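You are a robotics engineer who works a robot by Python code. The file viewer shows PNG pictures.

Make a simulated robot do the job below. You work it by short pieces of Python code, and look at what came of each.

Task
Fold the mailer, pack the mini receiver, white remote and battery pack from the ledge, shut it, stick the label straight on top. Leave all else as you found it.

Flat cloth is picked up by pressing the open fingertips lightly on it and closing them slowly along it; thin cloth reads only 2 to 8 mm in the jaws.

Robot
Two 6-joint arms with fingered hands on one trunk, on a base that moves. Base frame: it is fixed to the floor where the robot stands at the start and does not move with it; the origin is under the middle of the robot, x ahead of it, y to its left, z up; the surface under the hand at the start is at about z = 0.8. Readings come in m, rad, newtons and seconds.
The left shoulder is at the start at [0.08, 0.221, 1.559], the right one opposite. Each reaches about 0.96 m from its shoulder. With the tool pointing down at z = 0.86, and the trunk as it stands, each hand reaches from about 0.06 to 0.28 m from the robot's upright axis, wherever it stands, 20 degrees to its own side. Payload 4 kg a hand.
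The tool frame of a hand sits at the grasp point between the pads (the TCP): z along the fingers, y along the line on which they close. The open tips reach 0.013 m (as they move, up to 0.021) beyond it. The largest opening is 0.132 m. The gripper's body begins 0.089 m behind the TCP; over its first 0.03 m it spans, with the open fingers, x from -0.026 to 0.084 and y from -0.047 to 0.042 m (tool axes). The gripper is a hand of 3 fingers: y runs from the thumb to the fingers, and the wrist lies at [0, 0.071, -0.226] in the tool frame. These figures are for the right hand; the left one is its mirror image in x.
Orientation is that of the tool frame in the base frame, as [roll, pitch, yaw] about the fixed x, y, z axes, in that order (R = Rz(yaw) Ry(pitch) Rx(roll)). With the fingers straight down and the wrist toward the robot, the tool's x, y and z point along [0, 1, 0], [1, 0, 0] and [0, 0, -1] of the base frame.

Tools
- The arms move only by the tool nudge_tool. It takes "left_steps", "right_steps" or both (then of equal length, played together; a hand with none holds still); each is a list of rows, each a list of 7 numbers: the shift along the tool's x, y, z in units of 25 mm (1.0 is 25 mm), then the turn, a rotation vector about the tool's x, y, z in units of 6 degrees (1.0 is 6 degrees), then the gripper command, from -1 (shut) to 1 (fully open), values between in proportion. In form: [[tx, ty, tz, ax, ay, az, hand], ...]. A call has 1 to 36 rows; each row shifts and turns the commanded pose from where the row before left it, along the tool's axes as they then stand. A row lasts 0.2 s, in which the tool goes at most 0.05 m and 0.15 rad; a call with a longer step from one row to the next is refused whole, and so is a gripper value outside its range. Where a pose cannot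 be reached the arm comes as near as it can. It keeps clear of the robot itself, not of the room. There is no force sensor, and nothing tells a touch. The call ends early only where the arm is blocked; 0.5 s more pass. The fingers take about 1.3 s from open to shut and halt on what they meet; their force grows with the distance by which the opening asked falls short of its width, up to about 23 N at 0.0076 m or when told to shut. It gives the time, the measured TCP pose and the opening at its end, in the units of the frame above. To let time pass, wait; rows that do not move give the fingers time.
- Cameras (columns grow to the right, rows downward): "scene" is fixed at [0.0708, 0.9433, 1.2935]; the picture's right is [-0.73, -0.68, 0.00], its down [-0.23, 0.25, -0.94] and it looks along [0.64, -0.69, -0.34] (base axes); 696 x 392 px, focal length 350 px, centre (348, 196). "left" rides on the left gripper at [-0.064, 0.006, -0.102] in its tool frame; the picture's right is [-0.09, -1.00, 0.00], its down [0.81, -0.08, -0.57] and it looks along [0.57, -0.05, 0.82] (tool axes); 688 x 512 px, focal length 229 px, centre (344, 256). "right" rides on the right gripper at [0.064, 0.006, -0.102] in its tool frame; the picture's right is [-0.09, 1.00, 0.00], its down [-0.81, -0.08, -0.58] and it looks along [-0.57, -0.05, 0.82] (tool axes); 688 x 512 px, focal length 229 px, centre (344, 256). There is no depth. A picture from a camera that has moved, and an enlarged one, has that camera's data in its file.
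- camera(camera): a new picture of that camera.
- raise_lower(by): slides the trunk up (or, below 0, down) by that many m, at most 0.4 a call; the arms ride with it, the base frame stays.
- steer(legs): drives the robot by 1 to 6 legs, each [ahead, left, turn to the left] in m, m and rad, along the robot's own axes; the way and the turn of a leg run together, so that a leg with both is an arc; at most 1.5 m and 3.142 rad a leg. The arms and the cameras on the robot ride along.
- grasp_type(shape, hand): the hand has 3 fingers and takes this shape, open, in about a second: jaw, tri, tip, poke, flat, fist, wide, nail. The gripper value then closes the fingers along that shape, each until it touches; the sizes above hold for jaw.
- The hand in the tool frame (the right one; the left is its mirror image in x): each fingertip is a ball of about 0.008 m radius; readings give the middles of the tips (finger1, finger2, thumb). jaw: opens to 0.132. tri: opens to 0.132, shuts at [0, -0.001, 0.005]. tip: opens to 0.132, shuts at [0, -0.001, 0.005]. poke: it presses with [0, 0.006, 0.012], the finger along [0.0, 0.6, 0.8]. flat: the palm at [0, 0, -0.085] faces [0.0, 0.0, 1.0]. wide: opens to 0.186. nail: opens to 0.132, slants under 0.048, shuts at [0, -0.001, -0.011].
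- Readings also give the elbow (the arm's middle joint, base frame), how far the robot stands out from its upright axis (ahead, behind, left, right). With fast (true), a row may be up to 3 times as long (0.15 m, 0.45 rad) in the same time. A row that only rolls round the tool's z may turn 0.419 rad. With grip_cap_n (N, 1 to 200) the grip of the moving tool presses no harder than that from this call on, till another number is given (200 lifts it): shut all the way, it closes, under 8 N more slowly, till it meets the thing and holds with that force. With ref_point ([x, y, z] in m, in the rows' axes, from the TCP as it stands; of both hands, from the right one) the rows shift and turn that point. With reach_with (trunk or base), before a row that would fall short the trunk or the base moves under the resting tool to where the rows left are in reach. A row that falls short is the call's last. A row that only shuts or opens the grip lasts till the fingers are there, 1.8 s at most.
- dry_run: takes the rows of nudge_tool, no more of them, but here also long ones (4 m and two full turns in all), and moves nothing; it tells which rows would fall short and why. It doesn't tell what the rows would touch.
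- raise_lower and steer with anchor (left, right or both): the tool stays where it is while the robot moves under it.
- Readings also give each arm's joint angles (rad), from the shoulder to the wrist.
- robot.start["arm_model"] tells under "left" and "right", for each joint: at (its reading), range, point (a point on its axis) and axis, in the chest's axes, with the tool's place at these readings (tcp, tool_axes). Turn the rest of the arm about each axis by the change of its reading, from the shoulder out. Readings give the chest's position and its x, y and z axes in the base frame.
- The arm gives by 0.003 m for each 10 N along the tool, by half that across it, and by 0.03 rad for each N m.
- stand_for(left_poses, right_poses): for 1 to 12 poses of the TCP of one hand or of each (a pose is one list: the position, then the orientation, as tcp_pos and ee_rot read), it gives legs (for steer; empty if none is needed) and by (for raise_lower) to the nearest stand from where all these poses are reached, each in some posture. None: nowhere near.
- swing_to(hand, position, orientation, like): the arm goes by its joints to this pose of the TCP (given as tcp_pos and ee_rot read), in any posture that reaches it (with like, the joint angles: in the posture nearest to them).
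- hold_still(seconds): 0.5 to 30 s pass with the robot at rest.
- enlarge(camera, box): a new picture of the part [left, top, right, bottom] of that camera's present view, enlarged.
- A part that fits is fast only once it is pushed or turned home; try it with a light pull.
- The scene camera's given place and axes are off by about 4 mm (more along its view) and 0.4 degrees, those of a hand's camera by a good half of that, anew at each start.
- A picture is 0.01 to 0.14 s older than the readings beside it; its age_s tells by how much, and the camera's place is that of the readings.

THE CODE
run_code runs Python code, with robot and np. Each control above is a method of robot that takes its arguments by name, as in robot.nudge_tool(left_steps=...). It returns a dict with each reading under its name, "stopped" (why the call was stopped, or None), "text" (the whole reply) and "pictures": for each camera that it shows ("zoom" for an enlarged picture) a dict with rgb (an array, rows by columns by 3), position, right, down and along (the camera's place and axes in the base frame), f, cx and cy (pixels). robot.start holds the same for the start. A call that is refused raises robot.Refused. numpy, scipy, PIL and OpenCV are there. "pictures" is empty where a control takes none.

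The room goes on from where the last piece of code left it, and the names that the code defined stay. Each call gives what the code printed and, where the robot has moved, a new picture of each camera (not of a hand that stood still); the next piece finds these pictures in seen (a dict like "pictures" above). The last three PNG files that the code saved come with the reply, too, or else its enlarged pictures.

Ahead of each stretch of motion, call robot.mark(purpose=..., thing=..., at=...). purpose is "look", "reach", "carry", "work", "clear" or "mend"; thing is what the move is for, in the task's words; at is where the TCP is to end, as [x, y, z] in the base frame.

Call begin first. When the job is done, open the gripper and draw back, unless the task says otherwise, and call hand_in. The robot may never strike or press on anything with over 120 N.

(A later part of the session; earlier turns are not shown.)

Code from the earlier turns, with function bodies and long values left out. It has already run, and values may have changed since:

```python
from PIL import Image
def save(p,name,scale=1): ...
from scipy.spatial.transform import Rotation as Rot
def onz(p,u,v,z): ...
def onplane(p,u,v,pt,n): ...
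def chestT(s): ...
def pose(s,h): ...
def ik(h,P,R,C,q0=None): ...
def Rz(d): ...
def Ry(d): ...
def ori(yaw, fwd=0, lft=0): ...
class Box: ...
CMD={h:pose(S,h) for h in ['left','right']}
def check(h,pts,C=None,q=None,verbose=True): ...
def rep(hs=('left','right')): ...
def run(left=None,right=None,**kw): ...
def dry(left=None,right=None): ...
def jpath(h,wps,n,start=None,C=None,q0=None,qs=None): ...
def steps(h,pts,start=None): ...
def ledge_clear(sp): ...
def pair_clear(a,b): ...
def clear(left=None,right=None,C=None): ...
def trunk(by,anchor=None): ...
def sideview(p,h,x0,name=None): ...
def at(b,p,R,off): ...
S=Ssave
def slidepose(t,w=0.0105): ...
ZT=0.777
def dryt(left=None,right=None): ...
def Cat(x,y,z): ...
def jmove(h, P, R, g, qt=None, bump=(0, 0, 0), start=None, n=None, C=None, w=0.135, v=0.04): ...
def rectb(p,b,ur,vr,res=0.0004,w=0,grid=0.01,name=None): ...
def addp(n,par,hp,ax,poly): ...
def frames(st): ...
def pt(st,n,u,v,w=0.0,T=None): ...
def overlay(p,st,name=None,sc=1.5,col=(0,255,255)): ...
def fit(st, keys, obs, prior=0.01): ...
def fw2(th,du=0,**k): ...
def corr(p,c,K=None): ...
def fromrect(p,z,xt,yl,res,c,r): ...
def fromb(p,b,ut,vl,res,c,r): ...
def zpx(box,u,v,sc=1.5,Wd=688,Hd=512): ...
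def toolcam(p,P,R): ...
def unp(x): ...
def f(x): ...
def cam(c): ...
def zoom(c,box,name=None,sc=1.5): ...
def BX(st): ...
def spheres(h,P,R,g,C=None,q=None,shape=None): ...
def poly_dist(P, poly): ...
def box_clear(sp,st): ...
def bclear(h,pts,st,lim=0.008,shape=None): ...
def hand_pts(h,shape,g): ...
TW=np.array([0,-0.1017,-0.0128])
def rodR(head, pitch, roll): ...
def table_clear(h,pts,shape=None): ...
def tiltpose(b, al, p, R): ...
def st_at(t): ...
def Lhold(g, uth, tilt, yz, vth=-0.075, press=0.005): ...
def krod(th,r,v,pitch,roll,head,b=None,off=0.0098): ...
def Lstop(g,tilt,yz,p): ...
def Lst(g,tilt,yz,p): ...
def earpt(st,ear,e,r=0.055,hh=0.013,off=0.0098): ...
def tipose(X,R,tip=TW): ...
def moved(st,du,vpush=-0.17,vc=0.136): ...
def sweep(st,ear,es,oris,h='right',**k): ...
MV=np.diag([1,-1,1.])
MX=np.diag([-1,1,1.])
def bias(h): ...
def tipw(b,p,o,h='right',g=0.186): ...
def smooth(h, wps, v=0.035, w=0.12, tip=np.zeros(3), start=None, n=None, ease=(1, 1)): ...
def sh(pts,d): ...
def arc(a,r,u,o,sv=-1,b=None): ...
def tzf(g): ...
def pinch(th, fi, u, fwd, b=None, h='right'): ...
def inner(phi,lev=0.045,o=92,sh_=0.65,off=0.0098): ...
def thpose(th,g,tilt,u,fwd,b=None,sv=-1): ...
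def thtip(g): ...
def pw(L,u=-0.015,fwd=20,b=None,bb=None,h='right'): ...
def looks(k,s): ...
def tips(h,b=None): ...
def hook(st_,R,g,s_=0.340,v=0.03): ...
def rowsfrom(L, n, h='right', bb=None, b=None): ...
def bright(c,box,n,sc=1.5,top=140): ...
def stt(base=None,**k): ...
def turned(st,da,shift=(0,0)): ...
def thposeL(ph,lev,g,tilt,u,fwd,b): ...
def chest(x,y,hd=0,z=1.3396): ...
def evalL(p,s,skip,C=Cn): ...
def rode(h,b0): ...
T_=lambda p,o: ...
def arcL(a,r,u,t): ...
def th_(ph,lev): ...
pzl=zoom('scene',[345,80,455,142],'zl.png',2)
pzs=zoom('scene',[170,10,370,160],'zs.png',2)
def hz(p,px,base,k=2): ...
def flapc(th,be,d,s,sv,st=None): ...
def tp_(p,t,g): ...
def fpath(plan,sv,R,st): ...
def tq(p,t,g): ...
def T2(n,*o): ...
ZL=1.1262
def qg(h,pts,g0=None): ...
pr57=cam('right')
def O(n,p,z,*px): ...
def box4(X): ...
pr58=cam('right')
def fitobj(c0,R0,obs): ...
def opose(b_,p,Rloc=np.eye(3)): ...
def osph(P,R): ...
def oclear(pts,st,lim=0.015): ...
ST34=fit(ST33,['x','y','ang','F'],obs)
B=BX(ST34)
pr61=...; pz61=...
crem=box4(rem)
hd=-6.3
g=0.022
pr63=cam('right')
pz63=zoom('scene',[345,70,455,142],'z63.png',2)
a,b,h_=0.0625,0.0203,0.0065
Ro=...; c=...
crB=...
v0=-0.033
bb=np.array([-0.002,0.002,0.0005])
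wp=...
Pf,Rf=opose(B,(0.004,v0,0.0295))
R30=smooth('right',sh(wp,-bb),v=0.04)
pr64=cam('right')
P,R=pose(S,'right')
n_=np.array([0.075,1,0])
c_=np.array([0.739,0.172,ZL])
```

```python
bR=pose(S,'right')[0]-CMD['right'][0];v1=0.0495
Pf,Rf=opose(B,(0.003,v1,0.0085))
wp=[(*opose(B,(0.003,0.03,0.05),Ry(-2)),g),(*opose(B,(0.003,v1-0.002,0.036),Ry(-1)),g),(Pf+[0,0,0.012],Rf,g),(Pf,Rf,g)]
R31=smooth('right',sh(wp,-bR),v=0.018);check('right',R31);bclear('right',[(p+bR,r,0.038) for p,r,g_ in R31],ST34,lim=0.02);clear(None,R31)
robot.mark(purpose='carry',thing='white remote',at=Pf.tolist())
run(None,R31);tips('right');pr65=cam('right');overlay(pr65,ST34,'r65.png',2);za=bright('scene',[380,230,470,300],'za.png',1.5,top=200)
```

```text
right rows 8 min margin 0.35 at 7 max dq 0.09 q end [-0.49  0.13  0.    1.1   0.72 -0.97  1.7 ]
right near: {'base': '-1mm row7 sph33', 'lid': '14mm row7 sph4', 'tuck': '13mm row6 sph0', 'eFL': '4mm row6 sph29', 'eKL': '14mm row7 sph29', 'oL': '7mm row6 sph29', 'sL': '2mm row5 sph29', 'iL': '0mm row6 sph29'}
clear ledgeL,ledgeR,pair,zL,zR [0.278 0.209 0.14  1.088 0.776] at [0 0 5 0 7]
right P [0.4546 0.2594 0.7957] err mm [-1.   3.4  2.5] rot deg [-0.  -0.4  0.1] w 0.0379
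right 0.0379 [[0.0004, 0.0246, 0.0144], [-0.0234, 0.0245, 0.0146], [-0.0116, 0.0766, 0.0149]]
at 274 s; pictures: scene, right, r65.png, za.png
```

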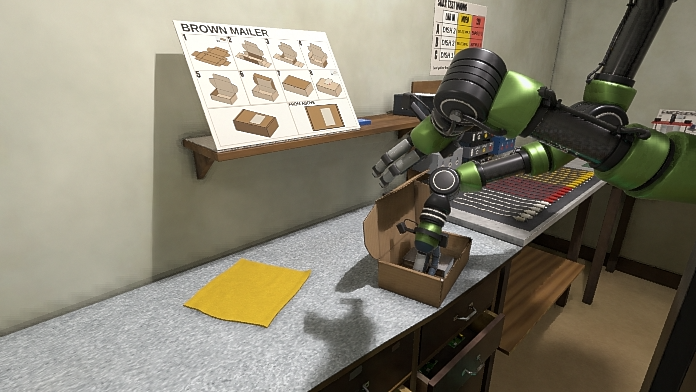

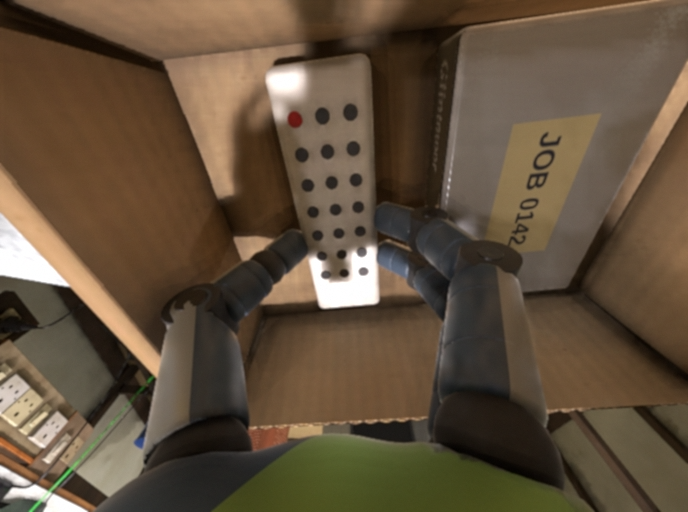

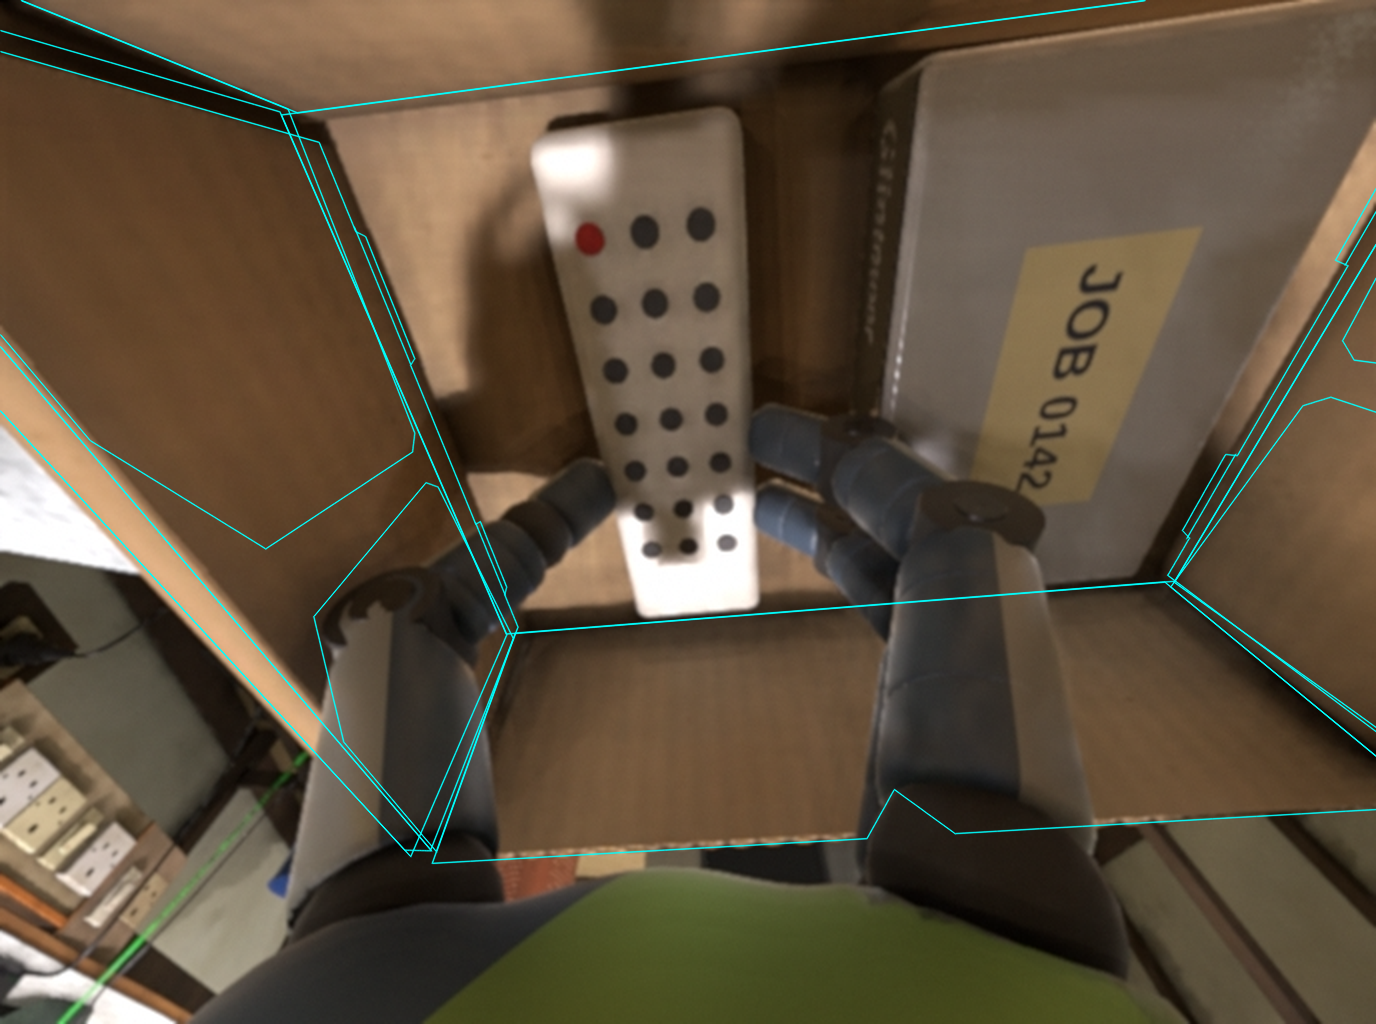

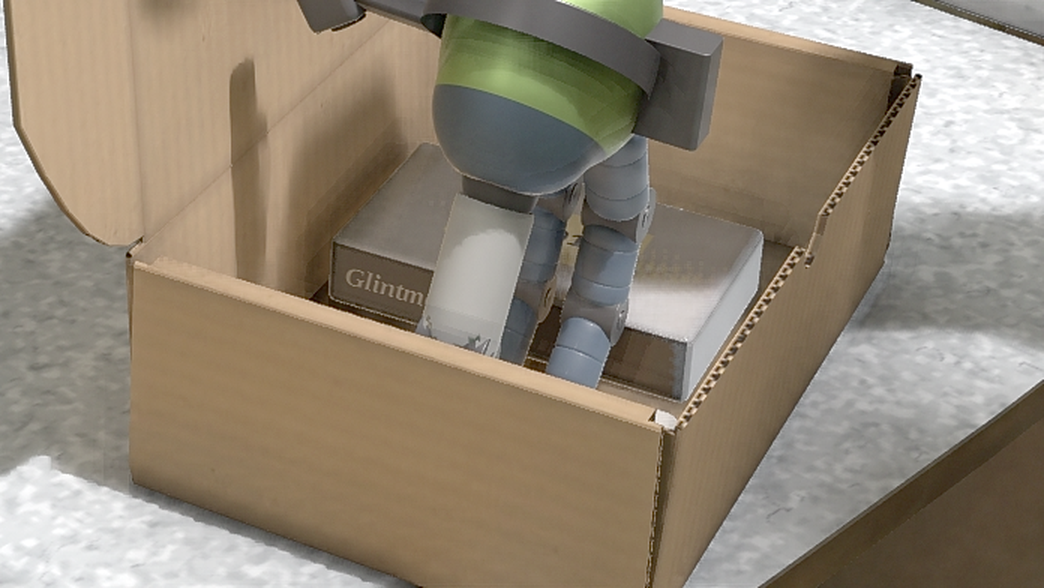

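```python
PR,RR=CMD['right']
R32=[(PR+[0,0,0.001],RR,0.046),(PR+[0,0,0.003],RR,0.046),(PR+[0,0,0.014],RR,0.046)]
bb=np.array([-0.002,0.0025,0.002])
hd=-10.7;ax=Rz(hd)@np.array([1,0,0.]);Rg=Rz(hd)@ori(-90,2);cb=np.array([0.8145,0.109,ZL]);G=cb+[0,0,0.009];Pg=G-Rg@[0,0,0.0045]
wp=[(*opose(B,(0.002,v1-0.008,0.045),Ry(-2)),0.046),(*opose(B,(-0.006,v1-0.02,0.088),Ry(-10)),0.046),(*opose(B,(-0.026,v1-0.03,0.135),Ry(-14)),0.052),(*opose(B,(-0.035,v1-0.04,0.21),Ry(-16)),0.06),(*opose(B,(-0.015,v1-0.06,0.30),Ry(-19)),0.07),
(np.array([0.58,0.125,1.15]),Rz(2)@ori(-90,22),0.08),(np.array([0.70,0.08,1.172]),Rz(-4)@ori(-90,13),0.09),(Pg+[-0.022,-0.028,0.03],Rz(-9)@ori(-90,4),0.09),(Pg+[-0.002,-0.006,0.024],Rg,0.09)]
R33=qg('right',smooth('right',sh(wp,-bb),v=0.04,start=R32[-1]),0.046)
def sheet_clear(pts):
    o=[]
    for p in pts:
        sp=spheres('right',*p);n_=np.array([1,-0.075,-0.556]);n_/=np.linalg.norm(n_);dn=(sp[:,:3]-[0.743,0.172,1.129])@n_;ye=0.170-0.075*(sp[:,0]-0.743);dy=np.maximum(ye-sp[:,1],0);dz=np.maximum(np.maximum(1.126-sp[:,2],sp[:,2]-1.40),0)
        d=np.sqrt(dn**2+dy**2+dz**2)-sp[:,3]-0.002;o.append((d.min(),d.argmin()))
    i=int(np.argmin([a for a,b in o]));print('sheet clear %.0fmm row%d sph%d'%(o[i][0]*1000,i,o[i][1]))
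check('right',R32+R33);bclear('right',sh(R33,bb),ST34,lim=0.02);clear(None,R33);sheet_clear(sh(R33,bb));sheet_clear([(Pg,Rg,0.09)]);print([round(p[2],3) for p in R33],ik('right',Pg,Rg,chestT(S)))
d=dryt(None,R32+R33);print(d)
```

```text
right rows 22 min margin 0.23 at 17 max dq 0.25 q end [ 0.04  0.88  0.    0.97  0.65 -1.56  1.97]
right near: {'eFL': '19mm row0 sph29', 'oL': '17mm row0 sph29', 'sL': '11mm row0 sph29', 'iL': '11mm row0 sph29'}
clear ledgeL,ledgeR,pair,zL,zR [0.278 0.015 0.095 1.088 0.808] at [ 0 18  7  0  0]
sheet clear 12mm row17 sph29
sheet clear 6mm row0 sph3
[0.046, 0.046, 0.046, 0.054, 0.058, 0.062, 0.066, 0.066, 0.073, 0.073, 0.077, 0.077, 0.083, 0.083, 0.09, 0.09, 0.09, 0.09, 0.09] (array([ 0.0292,  0.8715,  0.    ,  0.9188,  0.6441, -1.5108,  1.9447]), np.float64(0.2228377243292462))
every row is in reach
at 274 s; pictures: scene
```

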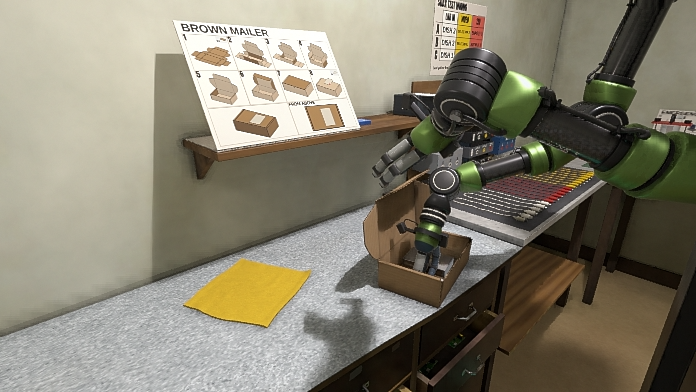

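```python
robot.mark(purpose='clear',thing='white remote',at=R32[-1][0].tolist());run(None,R32)
robot.mark(purpose='reach',thing='battery pack',at=Pg.tolist());run(None,R33)
pr66=cam('right');save(pr66,'r66.png',2);pz66=zoom('scene',[290,130,510,345],'z66.png',2);pz=zoom('scene',[320,40,420,135],'zz.png',1.5)
```

```text
right P [0.455  0.2585 0.8079] err mm [-0.6  2.5  0.7] rot deg [ 0.3 -0.3  0.1] w 0.0454
right P [0.8131 0.1028 1.1629] err mm [-1.2  2.3  1.2] rot deg [ 0.1 -0.1  0.2] w 0.0905
at 280 s; pictures: scene, right, r66.png, z66.png, zz.png
```

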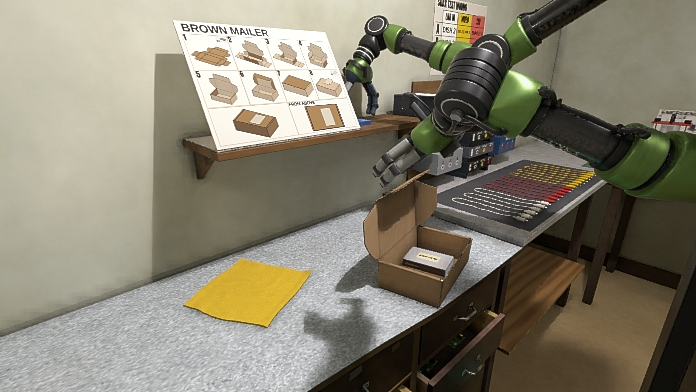

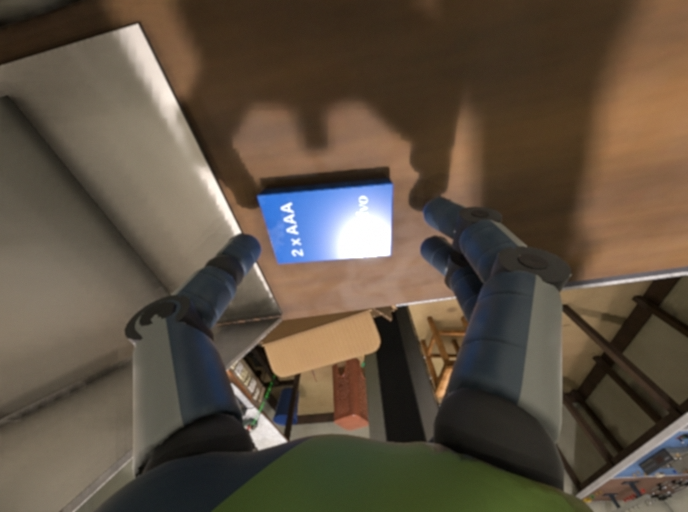

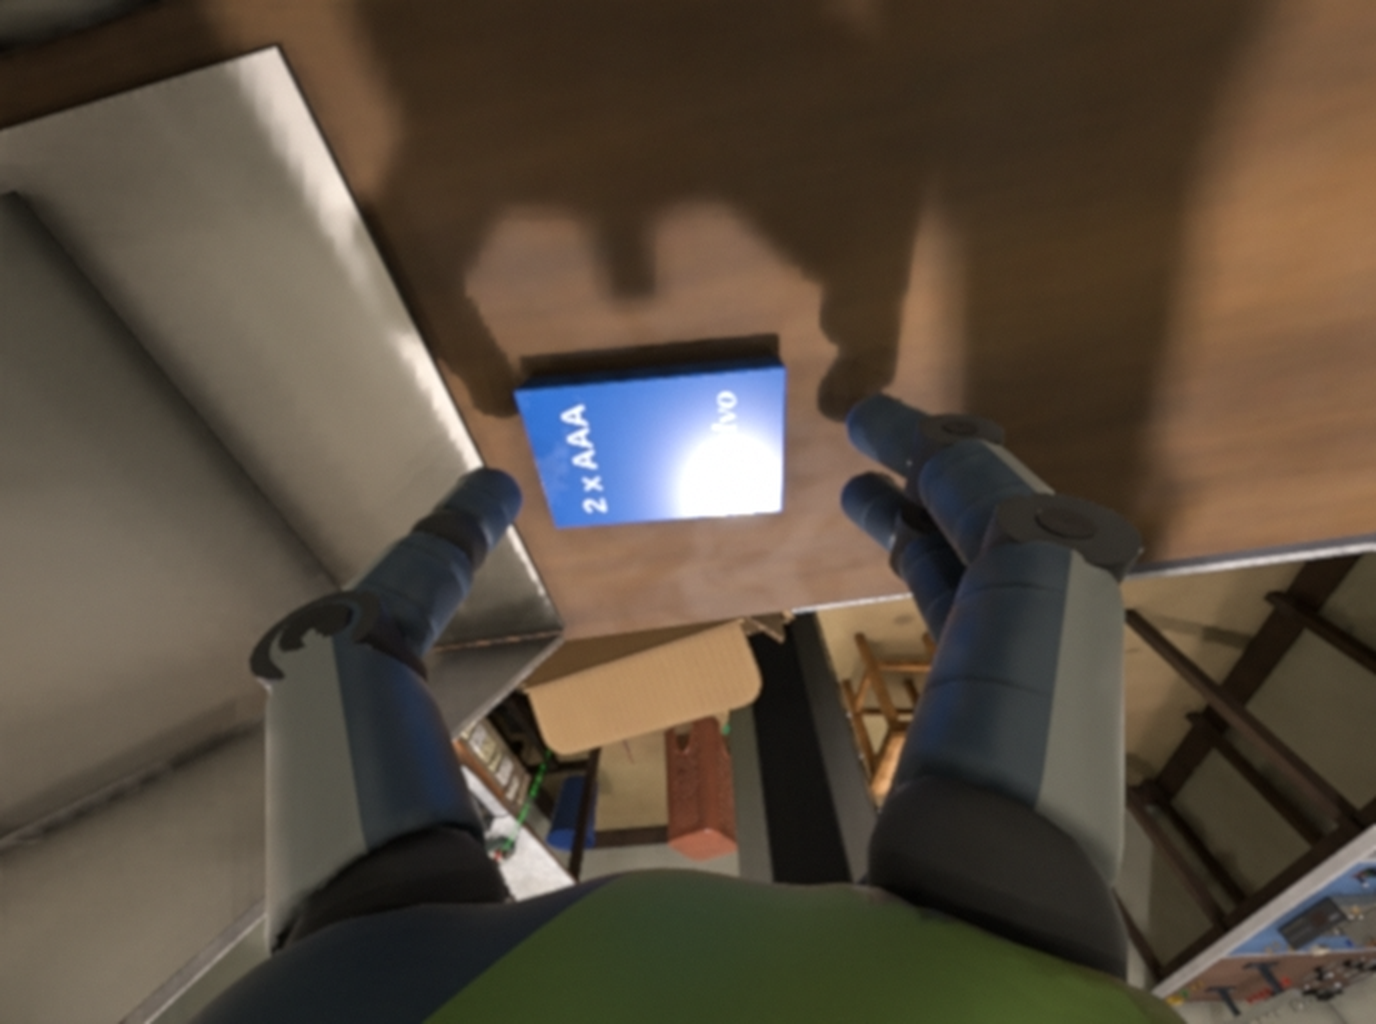

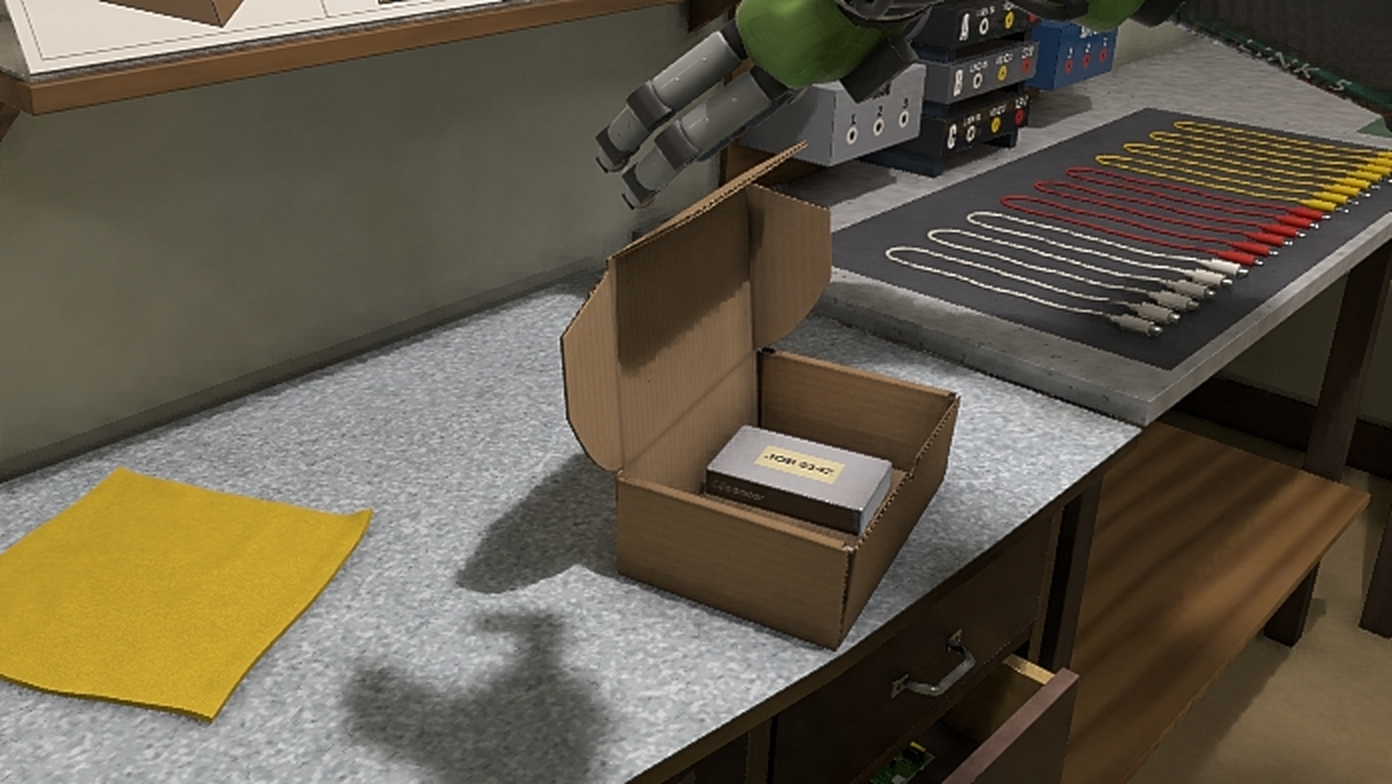

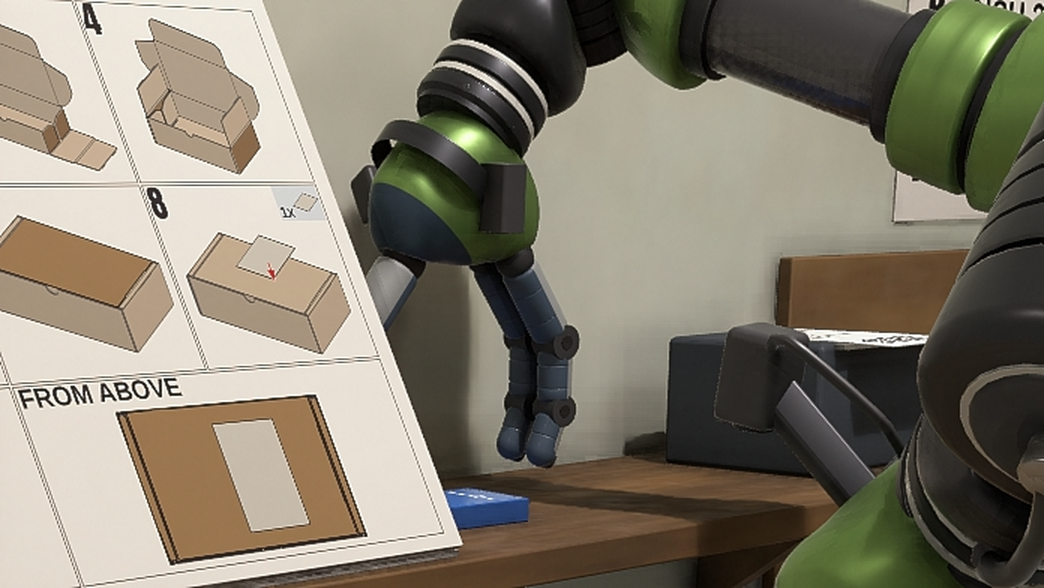

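```python
bat=O('bat',pr66,1.1373,(556,527),(782,512),(785,366),(515,391));cbat=box4(bat)
O('slab',pr66,ZL+0.003,(277,45),(563,632))
T2('BL',(pr66,515,391),(pr63,161,301),(pr61,196,366));T2('FL',(pr66,556,527),(pr63,252,462),(pr61,280,506))
bR=pose(S,'right')[0]-CMD['right'][0]
G=np.r_[cbat[:2],ZL]+[0,-0.001,0.0085];Pg=G-Rg@[0,0,0.0045];print(Pg,bR)
R34=smooth('right',[(Pg-bR+[0,0,0.012],Rg,0.09),(Pg-bR,Rg,0.09)],v=0.009)
robot.mark(purpose='reach',thing='battery pack',at=Pg.tolist())
run(None,R34);tips('right',Box(0,0,0,ZL));pr67=cam('right');save(pr67,'r67.png',2)
```

```text
bat [[0.7985, 0.1519], [0.7831, 0.0753], [0.8313, 0.0661], [0.8459, 0.1428]]
  centre [0.8147 0.109  1.1373] len 0.0487 wid 0.0781 hd -10.8 -11.0
slab [[0.9284, 0.1604], [0.7422, 0.1771]]
BL [0.8455 0.143  1.1377] [0.5 0.6 0.3]
FL [0.7969 0.1529 1.1367] [1.1 1.  0.2]
[0.8146 0.1081 1.1392] [-0.0012  0.0023  0.0012]
right P [0.8139 0.1094 1.139 ] err mm [-1.9  3.6  1. ] rot deg [ 0.1 -0.2 -0. ] w 0.0905
right 0.0905 [[0.816, 0.0562, 0.0076], [0.7921, 0.0597, 0.0062], [0.8235, 0.163, 0.0088]]
at 282 s; pictures: scene, right, r67.png
```

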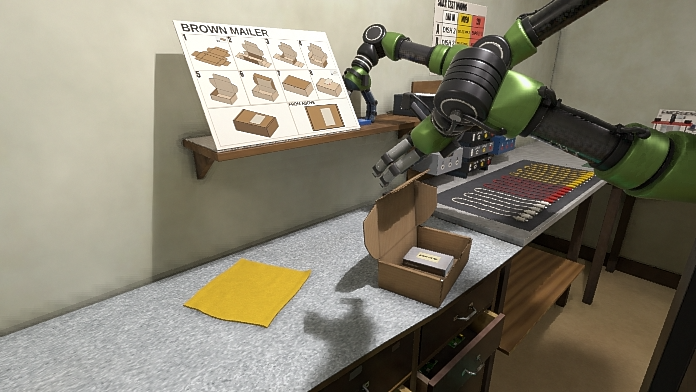

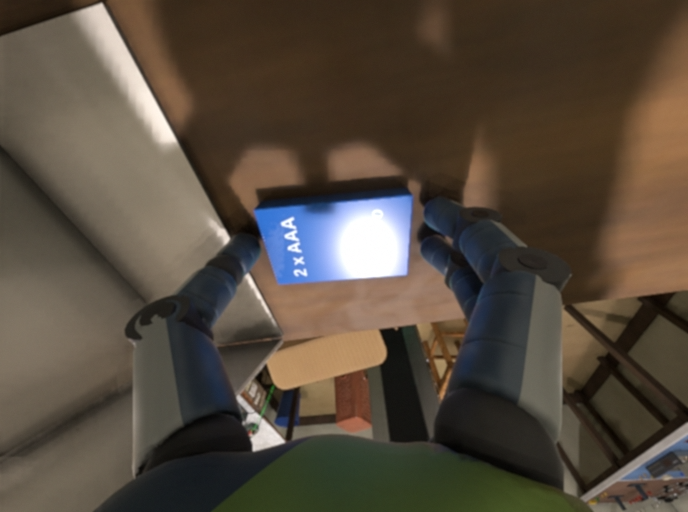

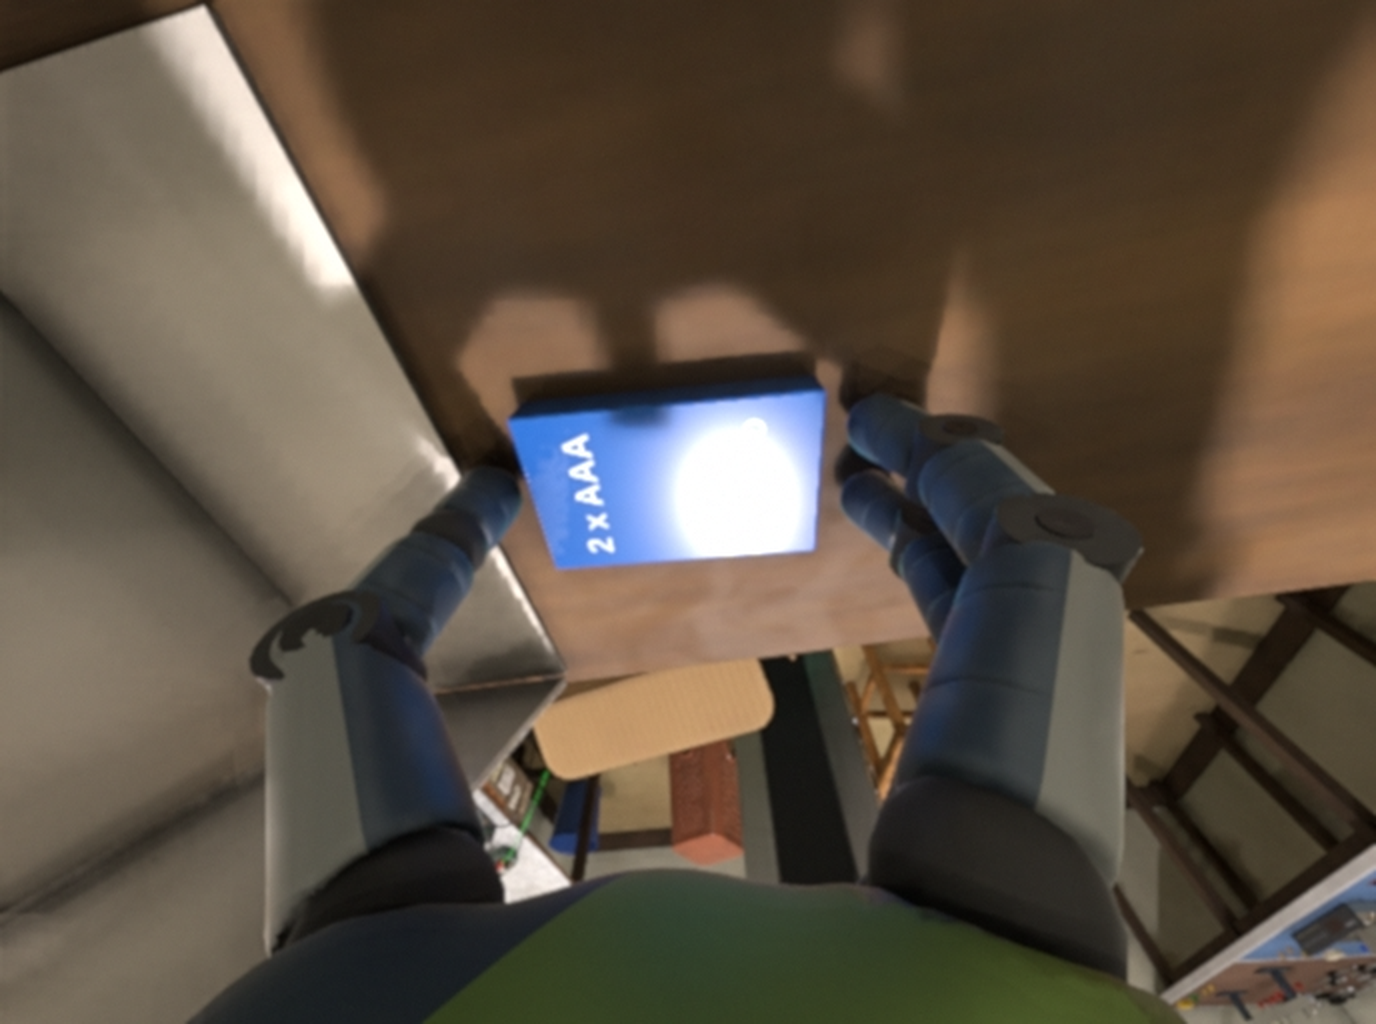

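```python
PR,RR=CMD['right'];g=0.06
run(None,[(PR+[0,-0.001,0],RR,g)]*3,grip_cap_n=12);tips('right',Box(0,0,0,ZL));Pgm=pose(S,'right')[0]
w_=S['right_gripper_width']
if 0.069<w_<0.083:
    robot.mark(purpose='carry',thing='battery pack',at=(Pg+[-0.02,-0.035,0.028]).tolist())
    R35=smooth('right',[(PR+[-0.001,-0.006,0.013],RR,g),(PR+[-0.02,-0.035,0.028],RR,g)],v=0.014,ease=(1,0));sheet_clear([(p+bR,r,0.075) for p,r,g_ in R35]);run(None,R35)
pr68=cam('right');save(pr68,'r68.png',2);pz68=zoom('scene',[345,70,455,142],'z68.png',2)
```

```text
right P [0.8139 0.1093 1.1389] err mm [-1.9  4.5  0.9] rot deg [ 0.  -0.2 -0. ] w 0.0741
right 0.0741 [[0.8165, 0.0617, 0.0081], [0.794, 0.0666, 0.0067], [0.823, 0.1546, 0.0087]]
sheet clear 10mm row0 sph3
right P [0.7931 0.0724 1.1679] err mm [-2.7  1.6  1.9] rot deg [ 0.2 -0.3 -0.1] w 0.0743
at 284 s; pictures: scene, right, r68.png, z68.png
```

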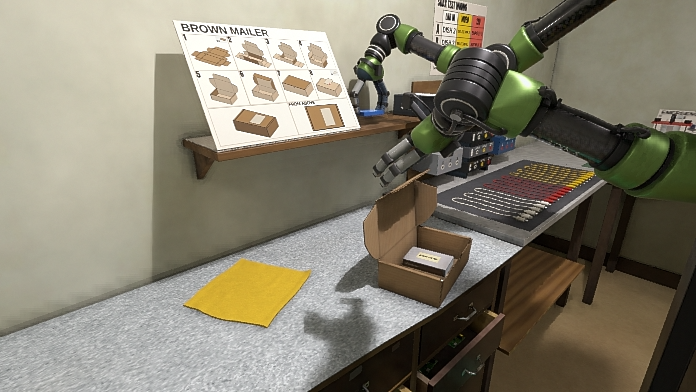

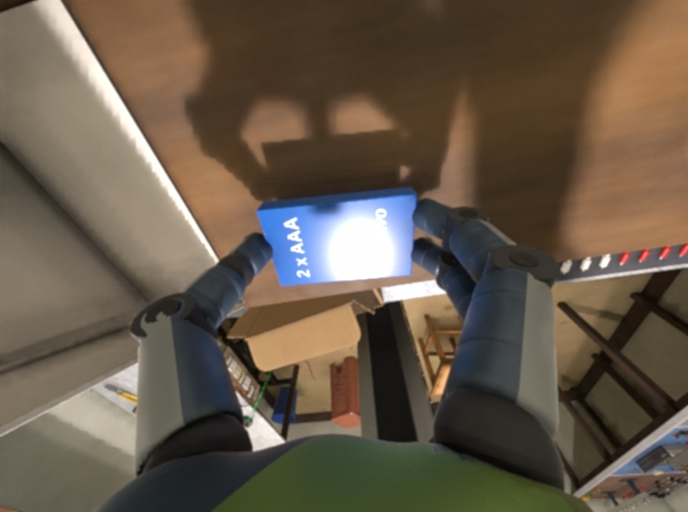

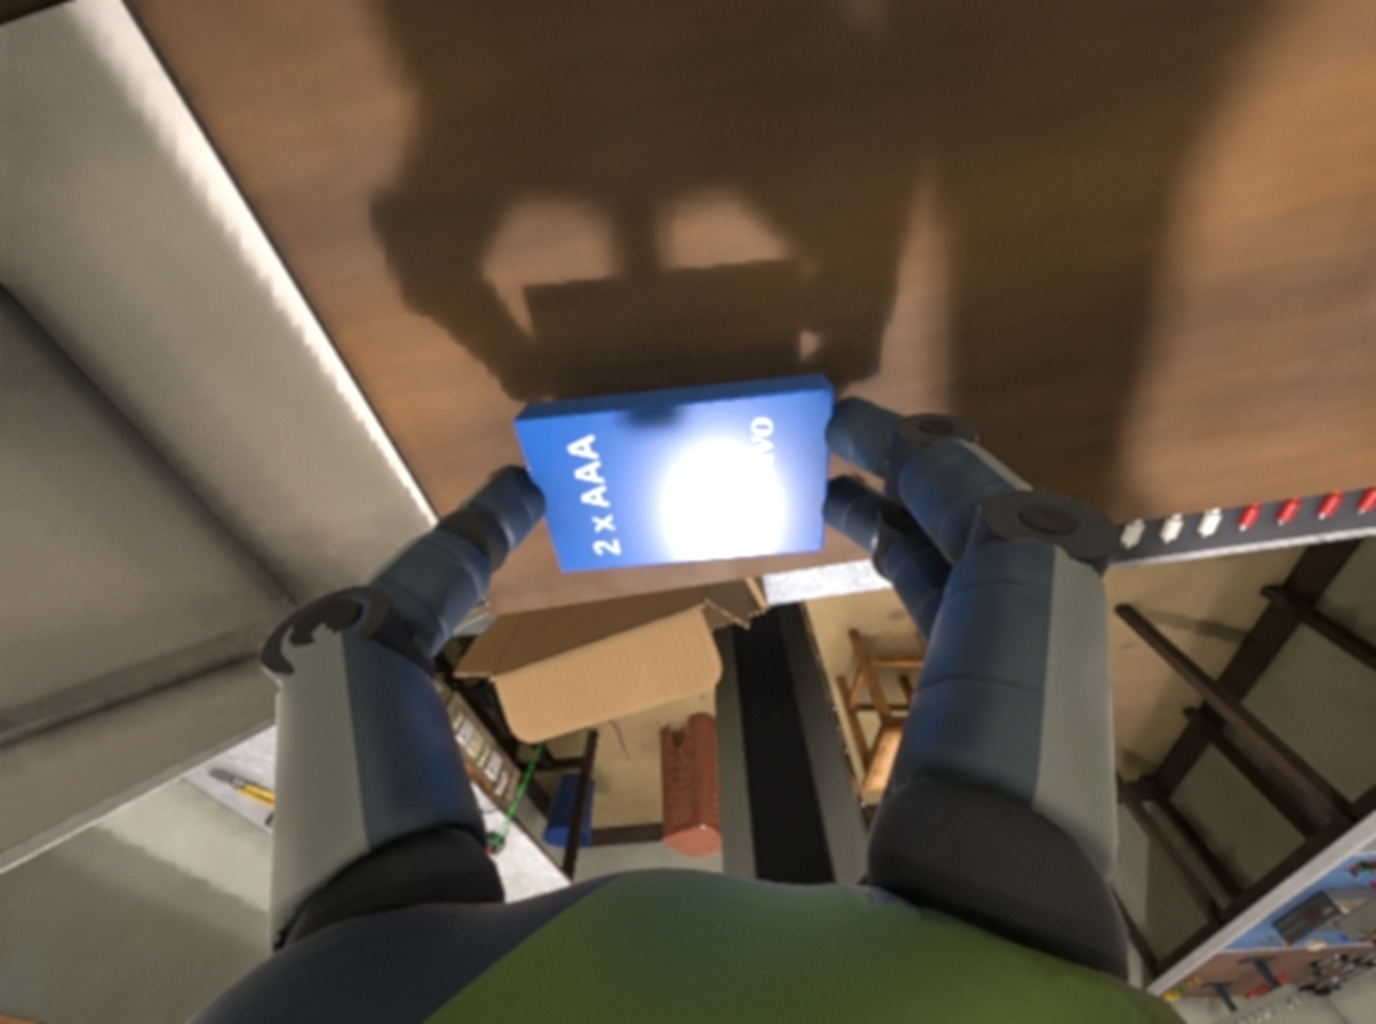

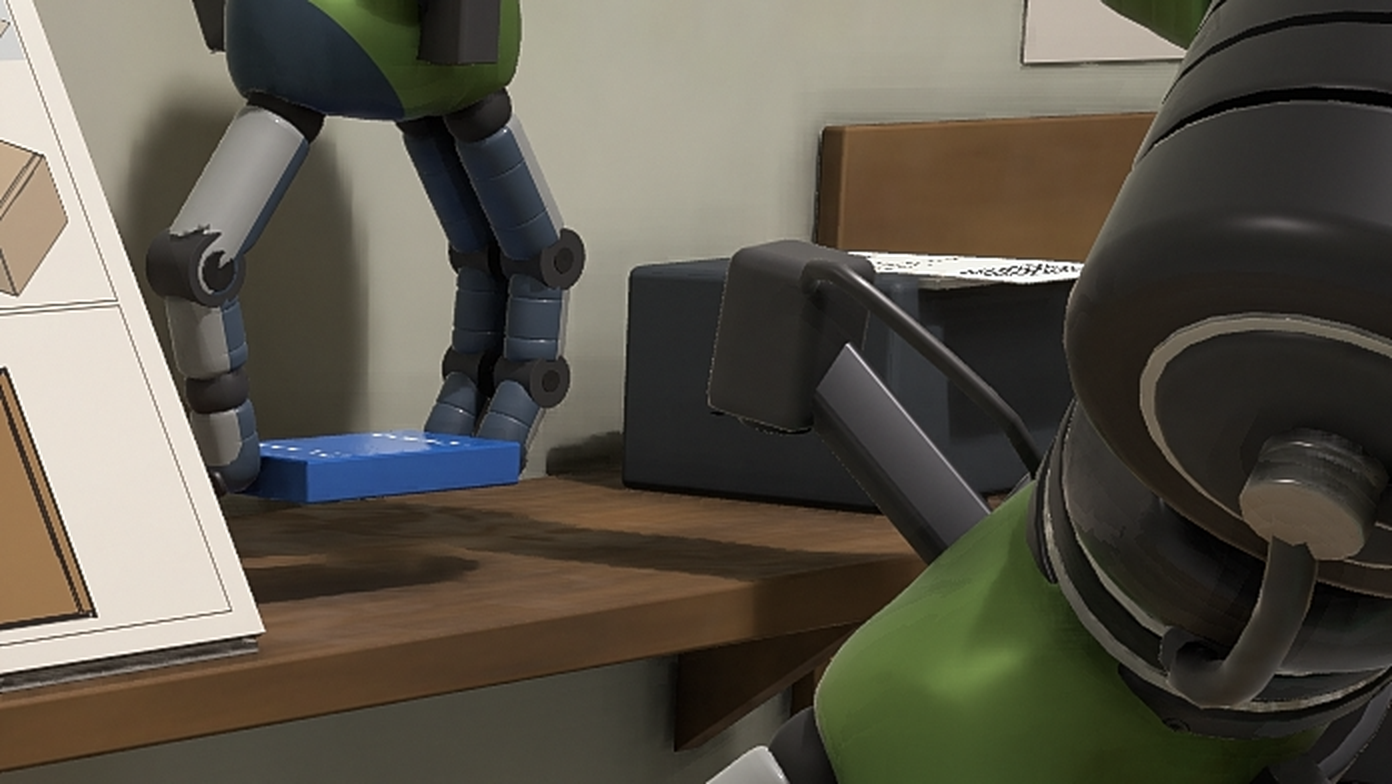

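```python
P,R=pose(S,'right');c=np.r_[cbat[:2],ZL+0.0055]+(P-Pgm)+[0,-0.0012,0];Ro=Rz(-10.8)
OB=dict(c=R.T@(c-P),R=R.T@Ro,h=np.array([0.0245,0.039,0.0055]));print(OB['c'])
v0=-0.038;bb=np.array([-0.0015,0.002,0.0005])
wp=[(np.array([0.69,0.065,1.178]),Rz(-4)@ori(-90,14),g),(np.array([0.55,0.11,1.16]),Rz(4)@ori(-90,23),g),(*opose(B,(-0.04,v0-0.01,0.285),Ry(-17)),g),(*opose(B,(-0.045,v0,0.20),Ry(-15)),g),(*opose(B,(-0.036,v0,0.135),Ry(-12)),g),(*opose(B,(-0.021,v0,0.088),Ry(-8)),g),(*opose(B,(-0.014,v0,0.052),Ry(-2)),g),(*opose(B,(-0.014,v0,0.0312)),g)]
R36=smooth('right',sh(wp,-bb),v=0.04);R36=R36[:-2]+smooth('right',R36[-2:],n=3,start=R36[-3],ease=(0,1))
real=[(p+bb,r,0.075) for p,r,g_ in R36];check('right',R36);bclear('right',real,ST34,lim=0.025);oclear(real,ST34,0.025);clear(None,R36);sheet_clear(real);d=dryt(None,R36);print(d)
```

```text
[0.0008 0.0013 0.0072]
right rows 19 min margin 0.19 at 3 max dq 0.26 q end [-0.26 -0.    0.    1.32  0.73 -1.18  1.57]
right near: {'base': '21mm row18 sph24', 'lid': '18mm row18 sph4', 'tuck': '15mm row18 sph0', 'eFR': '15mm row18 sph19', 'eKR': '19mm row18 sph9', 'oR': '17mm row18 sph20', 'sR': '10mm row18 sph20', 'iR': '10mm row18 sph20'}
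obj near: {} ledge 0.026
clear ledgeL,ledgeR,pair,zL,zR [0.278 0.022 0.134 1.088 0.797] at [ 0  0 10  0 18]
sheet clear 24mm row0 sph29
every row is in reach
at 284 s; pictures: scene
```

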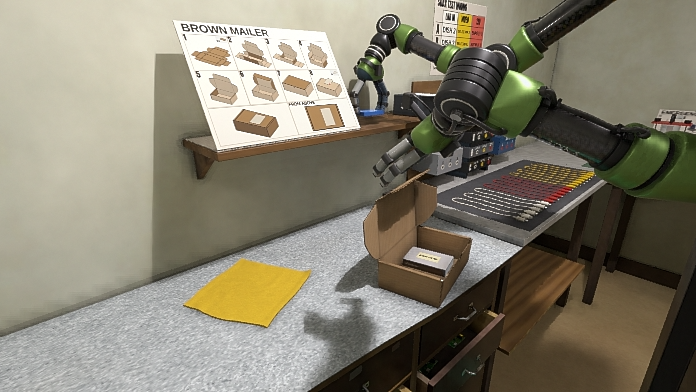

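```python
robot.mark(purpose='carry',thing='battery pack',at=(R36[-1][0]+bb).tolist())
run(None,R36);tips('right');pr69=cam('right');overlay(pr69,ST34,'r69.png',2);za=bright('scene',[390,230,470,290],'za.png',1.5,top=200)
```

```text
right P [0.4678 0.1734 0.8156] err mm [-1.2  2.5  0.7] rot deg [ 0.  -0.4 -0. ] w 0.0736
right 0.0736 [[-0.0028, -0.0808, 0.0338], [-0.0262, -0.082, 0.0324], [-0.0141, 0.0099, 0.0348]]
at 289 s; pictures: scene, right, r69.png, za.png
```

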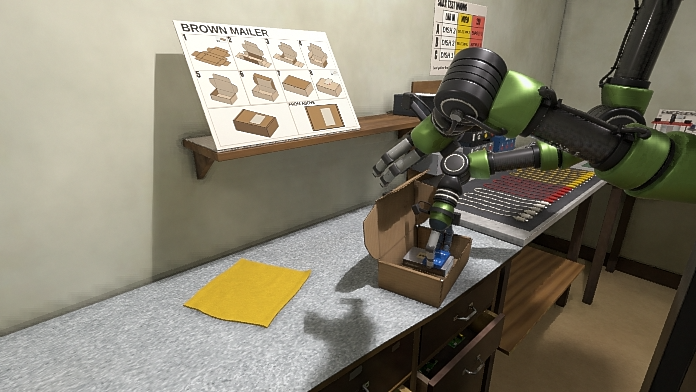

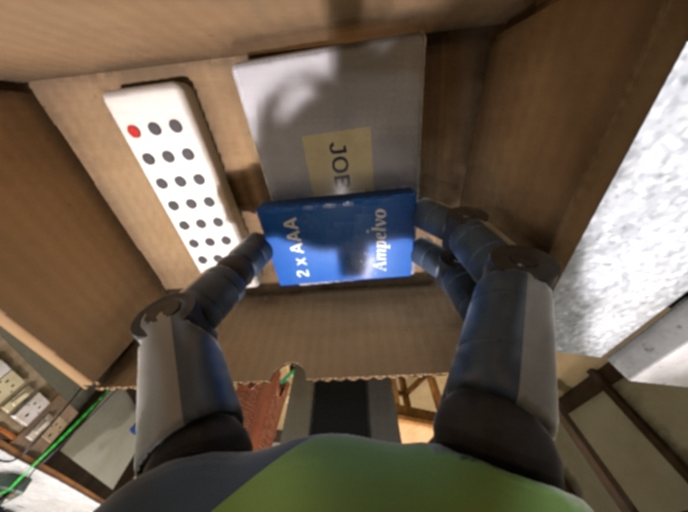

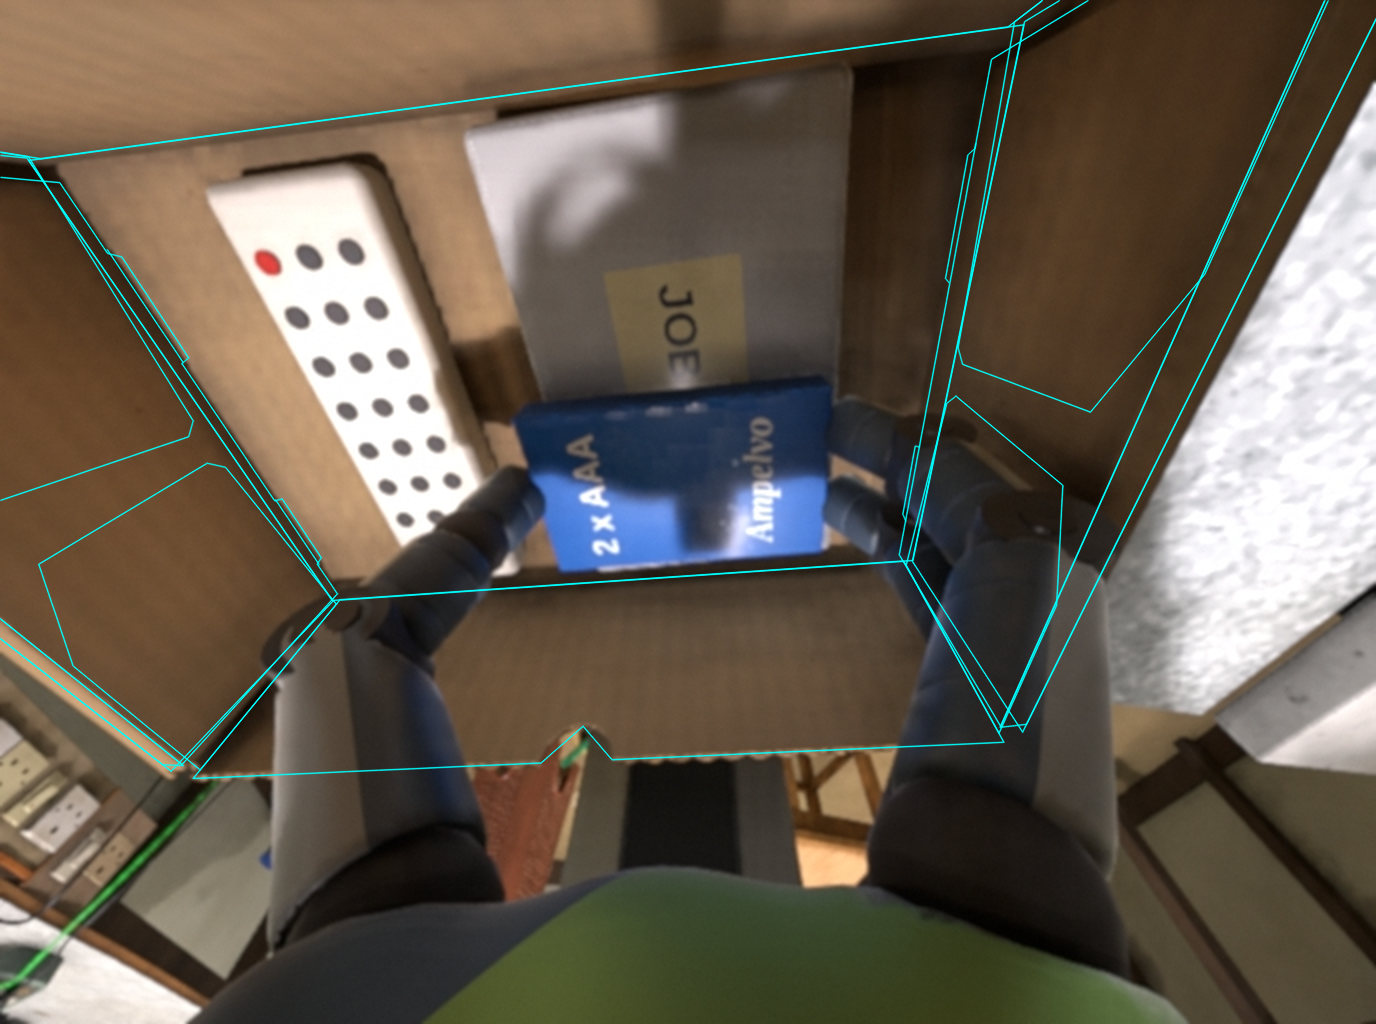

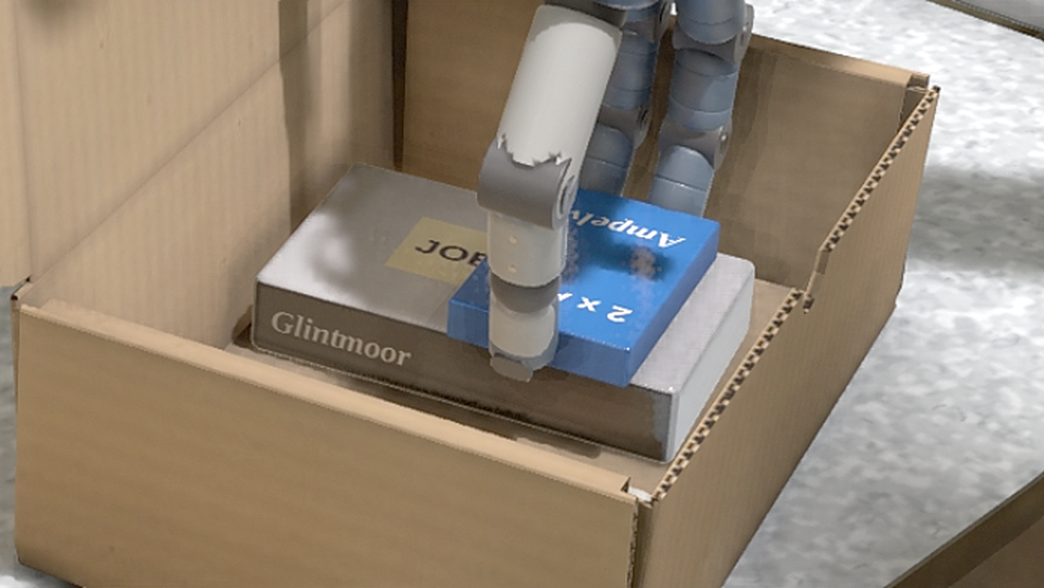

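```python
C=chestT(S);Rb=Rz(ST34['ang']);ub=Rb@np.array([1,0,0.]);vb=Rb@np.array([0,1,0.])
def lidst(th,bl,br,tk=56.5,k=None,st=None):
    st=st or ST34;k=float(np.interp(th,[72,90],[91,85])) if k is None else k;return stt(st,K=k,lid=180-th-k,dL=bl,dR=br,tuck=tk)
def near(h,P,R,g,st,skip=(),lim=0.02,q=None):
    sp=spheres(h,P,R,g,q=q);idx=[i for i in range(len(sp)) if i not in skip];return {n:(round(d*1000),idx[k]) for n,(d,k) in box_clear(sp[idx],st).items() if d<lim}
# holder on the left wall
for lean,u in [(45,-0.035),(45,-0.045),(35,-0.045),(50,-0.03)]:
    P,R,_=pinch((0.1325,0.042),(0.1065,0.042),u,lean,B);q,m=ik('right',P,R,C,np.array(S['right_joint angles']))
    print('hold',lean,u,round(m,2),q.round(1),near('right',P,R,0.01,lidst(68,90,75),skip=(7,8,15,16,17,24,25,26,33),q=q))
Ph,Rh,_=pinch((0.1325,0.042),(0.1065,0.042),-0.04,45,B);sph=spheres('right',Ph,Rh,0.01)
planL=[(92,0,0.048,0.074),(78,14,0.049,0.073),(70,28,0.051,0.072),(68,45,0.051,0.072),(68,68,0.049,0.072),(74,91,0.048,0.070),(86,104,0.047,0.070),(98,120,0.042,0.072),(106,140,0.036,0.074)]
def flapt(th,be,d,s_,sv,st=None,off=0.0125):
    s=lidst(th,be if sv>0 else 75,be if sv<0 else 75,st=st);return s,pt(s,'dL' if sv>0 else 'dR',0.1495+s_,sv*(0.112+d),-off)
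for o in [(63,25,18),(70,25,10),(75,25,0),(70,35,0),(63,35,10)]:
    R=Rb@MV@rodR(*o)@MX;pts=[(flapt(*p,1)[1]-R@TW,R,0.186) for p in planL];m,q=check('left',pts,verbose=False);sp=[spheres('left',*p) for p in pts]
    print(o,round(m,2),q.round(1),'pair %.3f'%min(pair_clear(a,sph) for a in sp),'zmin %.3f'%min((a[:,2]-a[:,3]).min() for a in sp),'ledge %.3f'%min(ledge_clear(a) for a in sp),round(np.degrees(Rot.from_matrix(CMD['left'][1].T@R).magnitude())))
```

```text
hold 45 -0.035 0.27 [-1.  -0.1  0.   1.2 -0.5 -0.2  2.7] {'F': (-5, 20), 'eFL': (12, 27), 'oL': (9, 27), 'sL': (11, 9), 'iL': (9, 18)}
hold 45 -0.045 0.15 [-1.  -0.1  0.   1.2 -0.6 -0.2  2.9] {'F': (-11, 20), 'eFL': (12, 27), 'oL': (9, 27), 'sL': (11, 9), 'iL': (9, 18)}
hold 35 -0.045 0.51 [-0.9 -0.1  0.   1.3  0.1 -0.3  2.1] {'F': (-11, 20), 'eFL': (12, 27), 'dL': (11, 4), 'oL': (9, 27), 'sL': (11, 9), 'iL': (9, 9)}
hold 50 -0.03 0.37 [-1.  -0.1  0.   1.1  1.8  0.1  0.4] {'F': (-10, 21), 'eFL': (12, 27), 'oL': (9, 27), 'sL': (11, 9), 'iL': (9, 9)}
(63, 25, 18) 0.53 [ 0.2 -0.1  0.   1.5  1.1 -1.2  1.2] pair 0.051 zmin 0.818 ledge 0.230 37
(70, 25, 10) 0.43 [ 0.2 -0.   0.   1.4  1.1 -1.4  1.3] pair 0.056 zmin 0.815 ledge 0.220 43
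(75, 25, 0) 0.36 [ 0.2  0.1  0.   1.3  1.1 -1.4  1.4] pair 0.061 zmin 0.815 ledge 0.217 51
(70, 35, 0) 0.5 [ 0.2 -0.   0.   1.5  0.9 -1.4  1.6] pair 0.055 zmin 0.848 ledge 0.212 51
(63, 35, 10) 0.61 [ 0.1 -0.1  0.   1.6  0.9 -1.2  1.6] pair 0.049 zmin 0.849 ledge 0.219 45
at 289 s; pictures: none, as the robot has not moved
```

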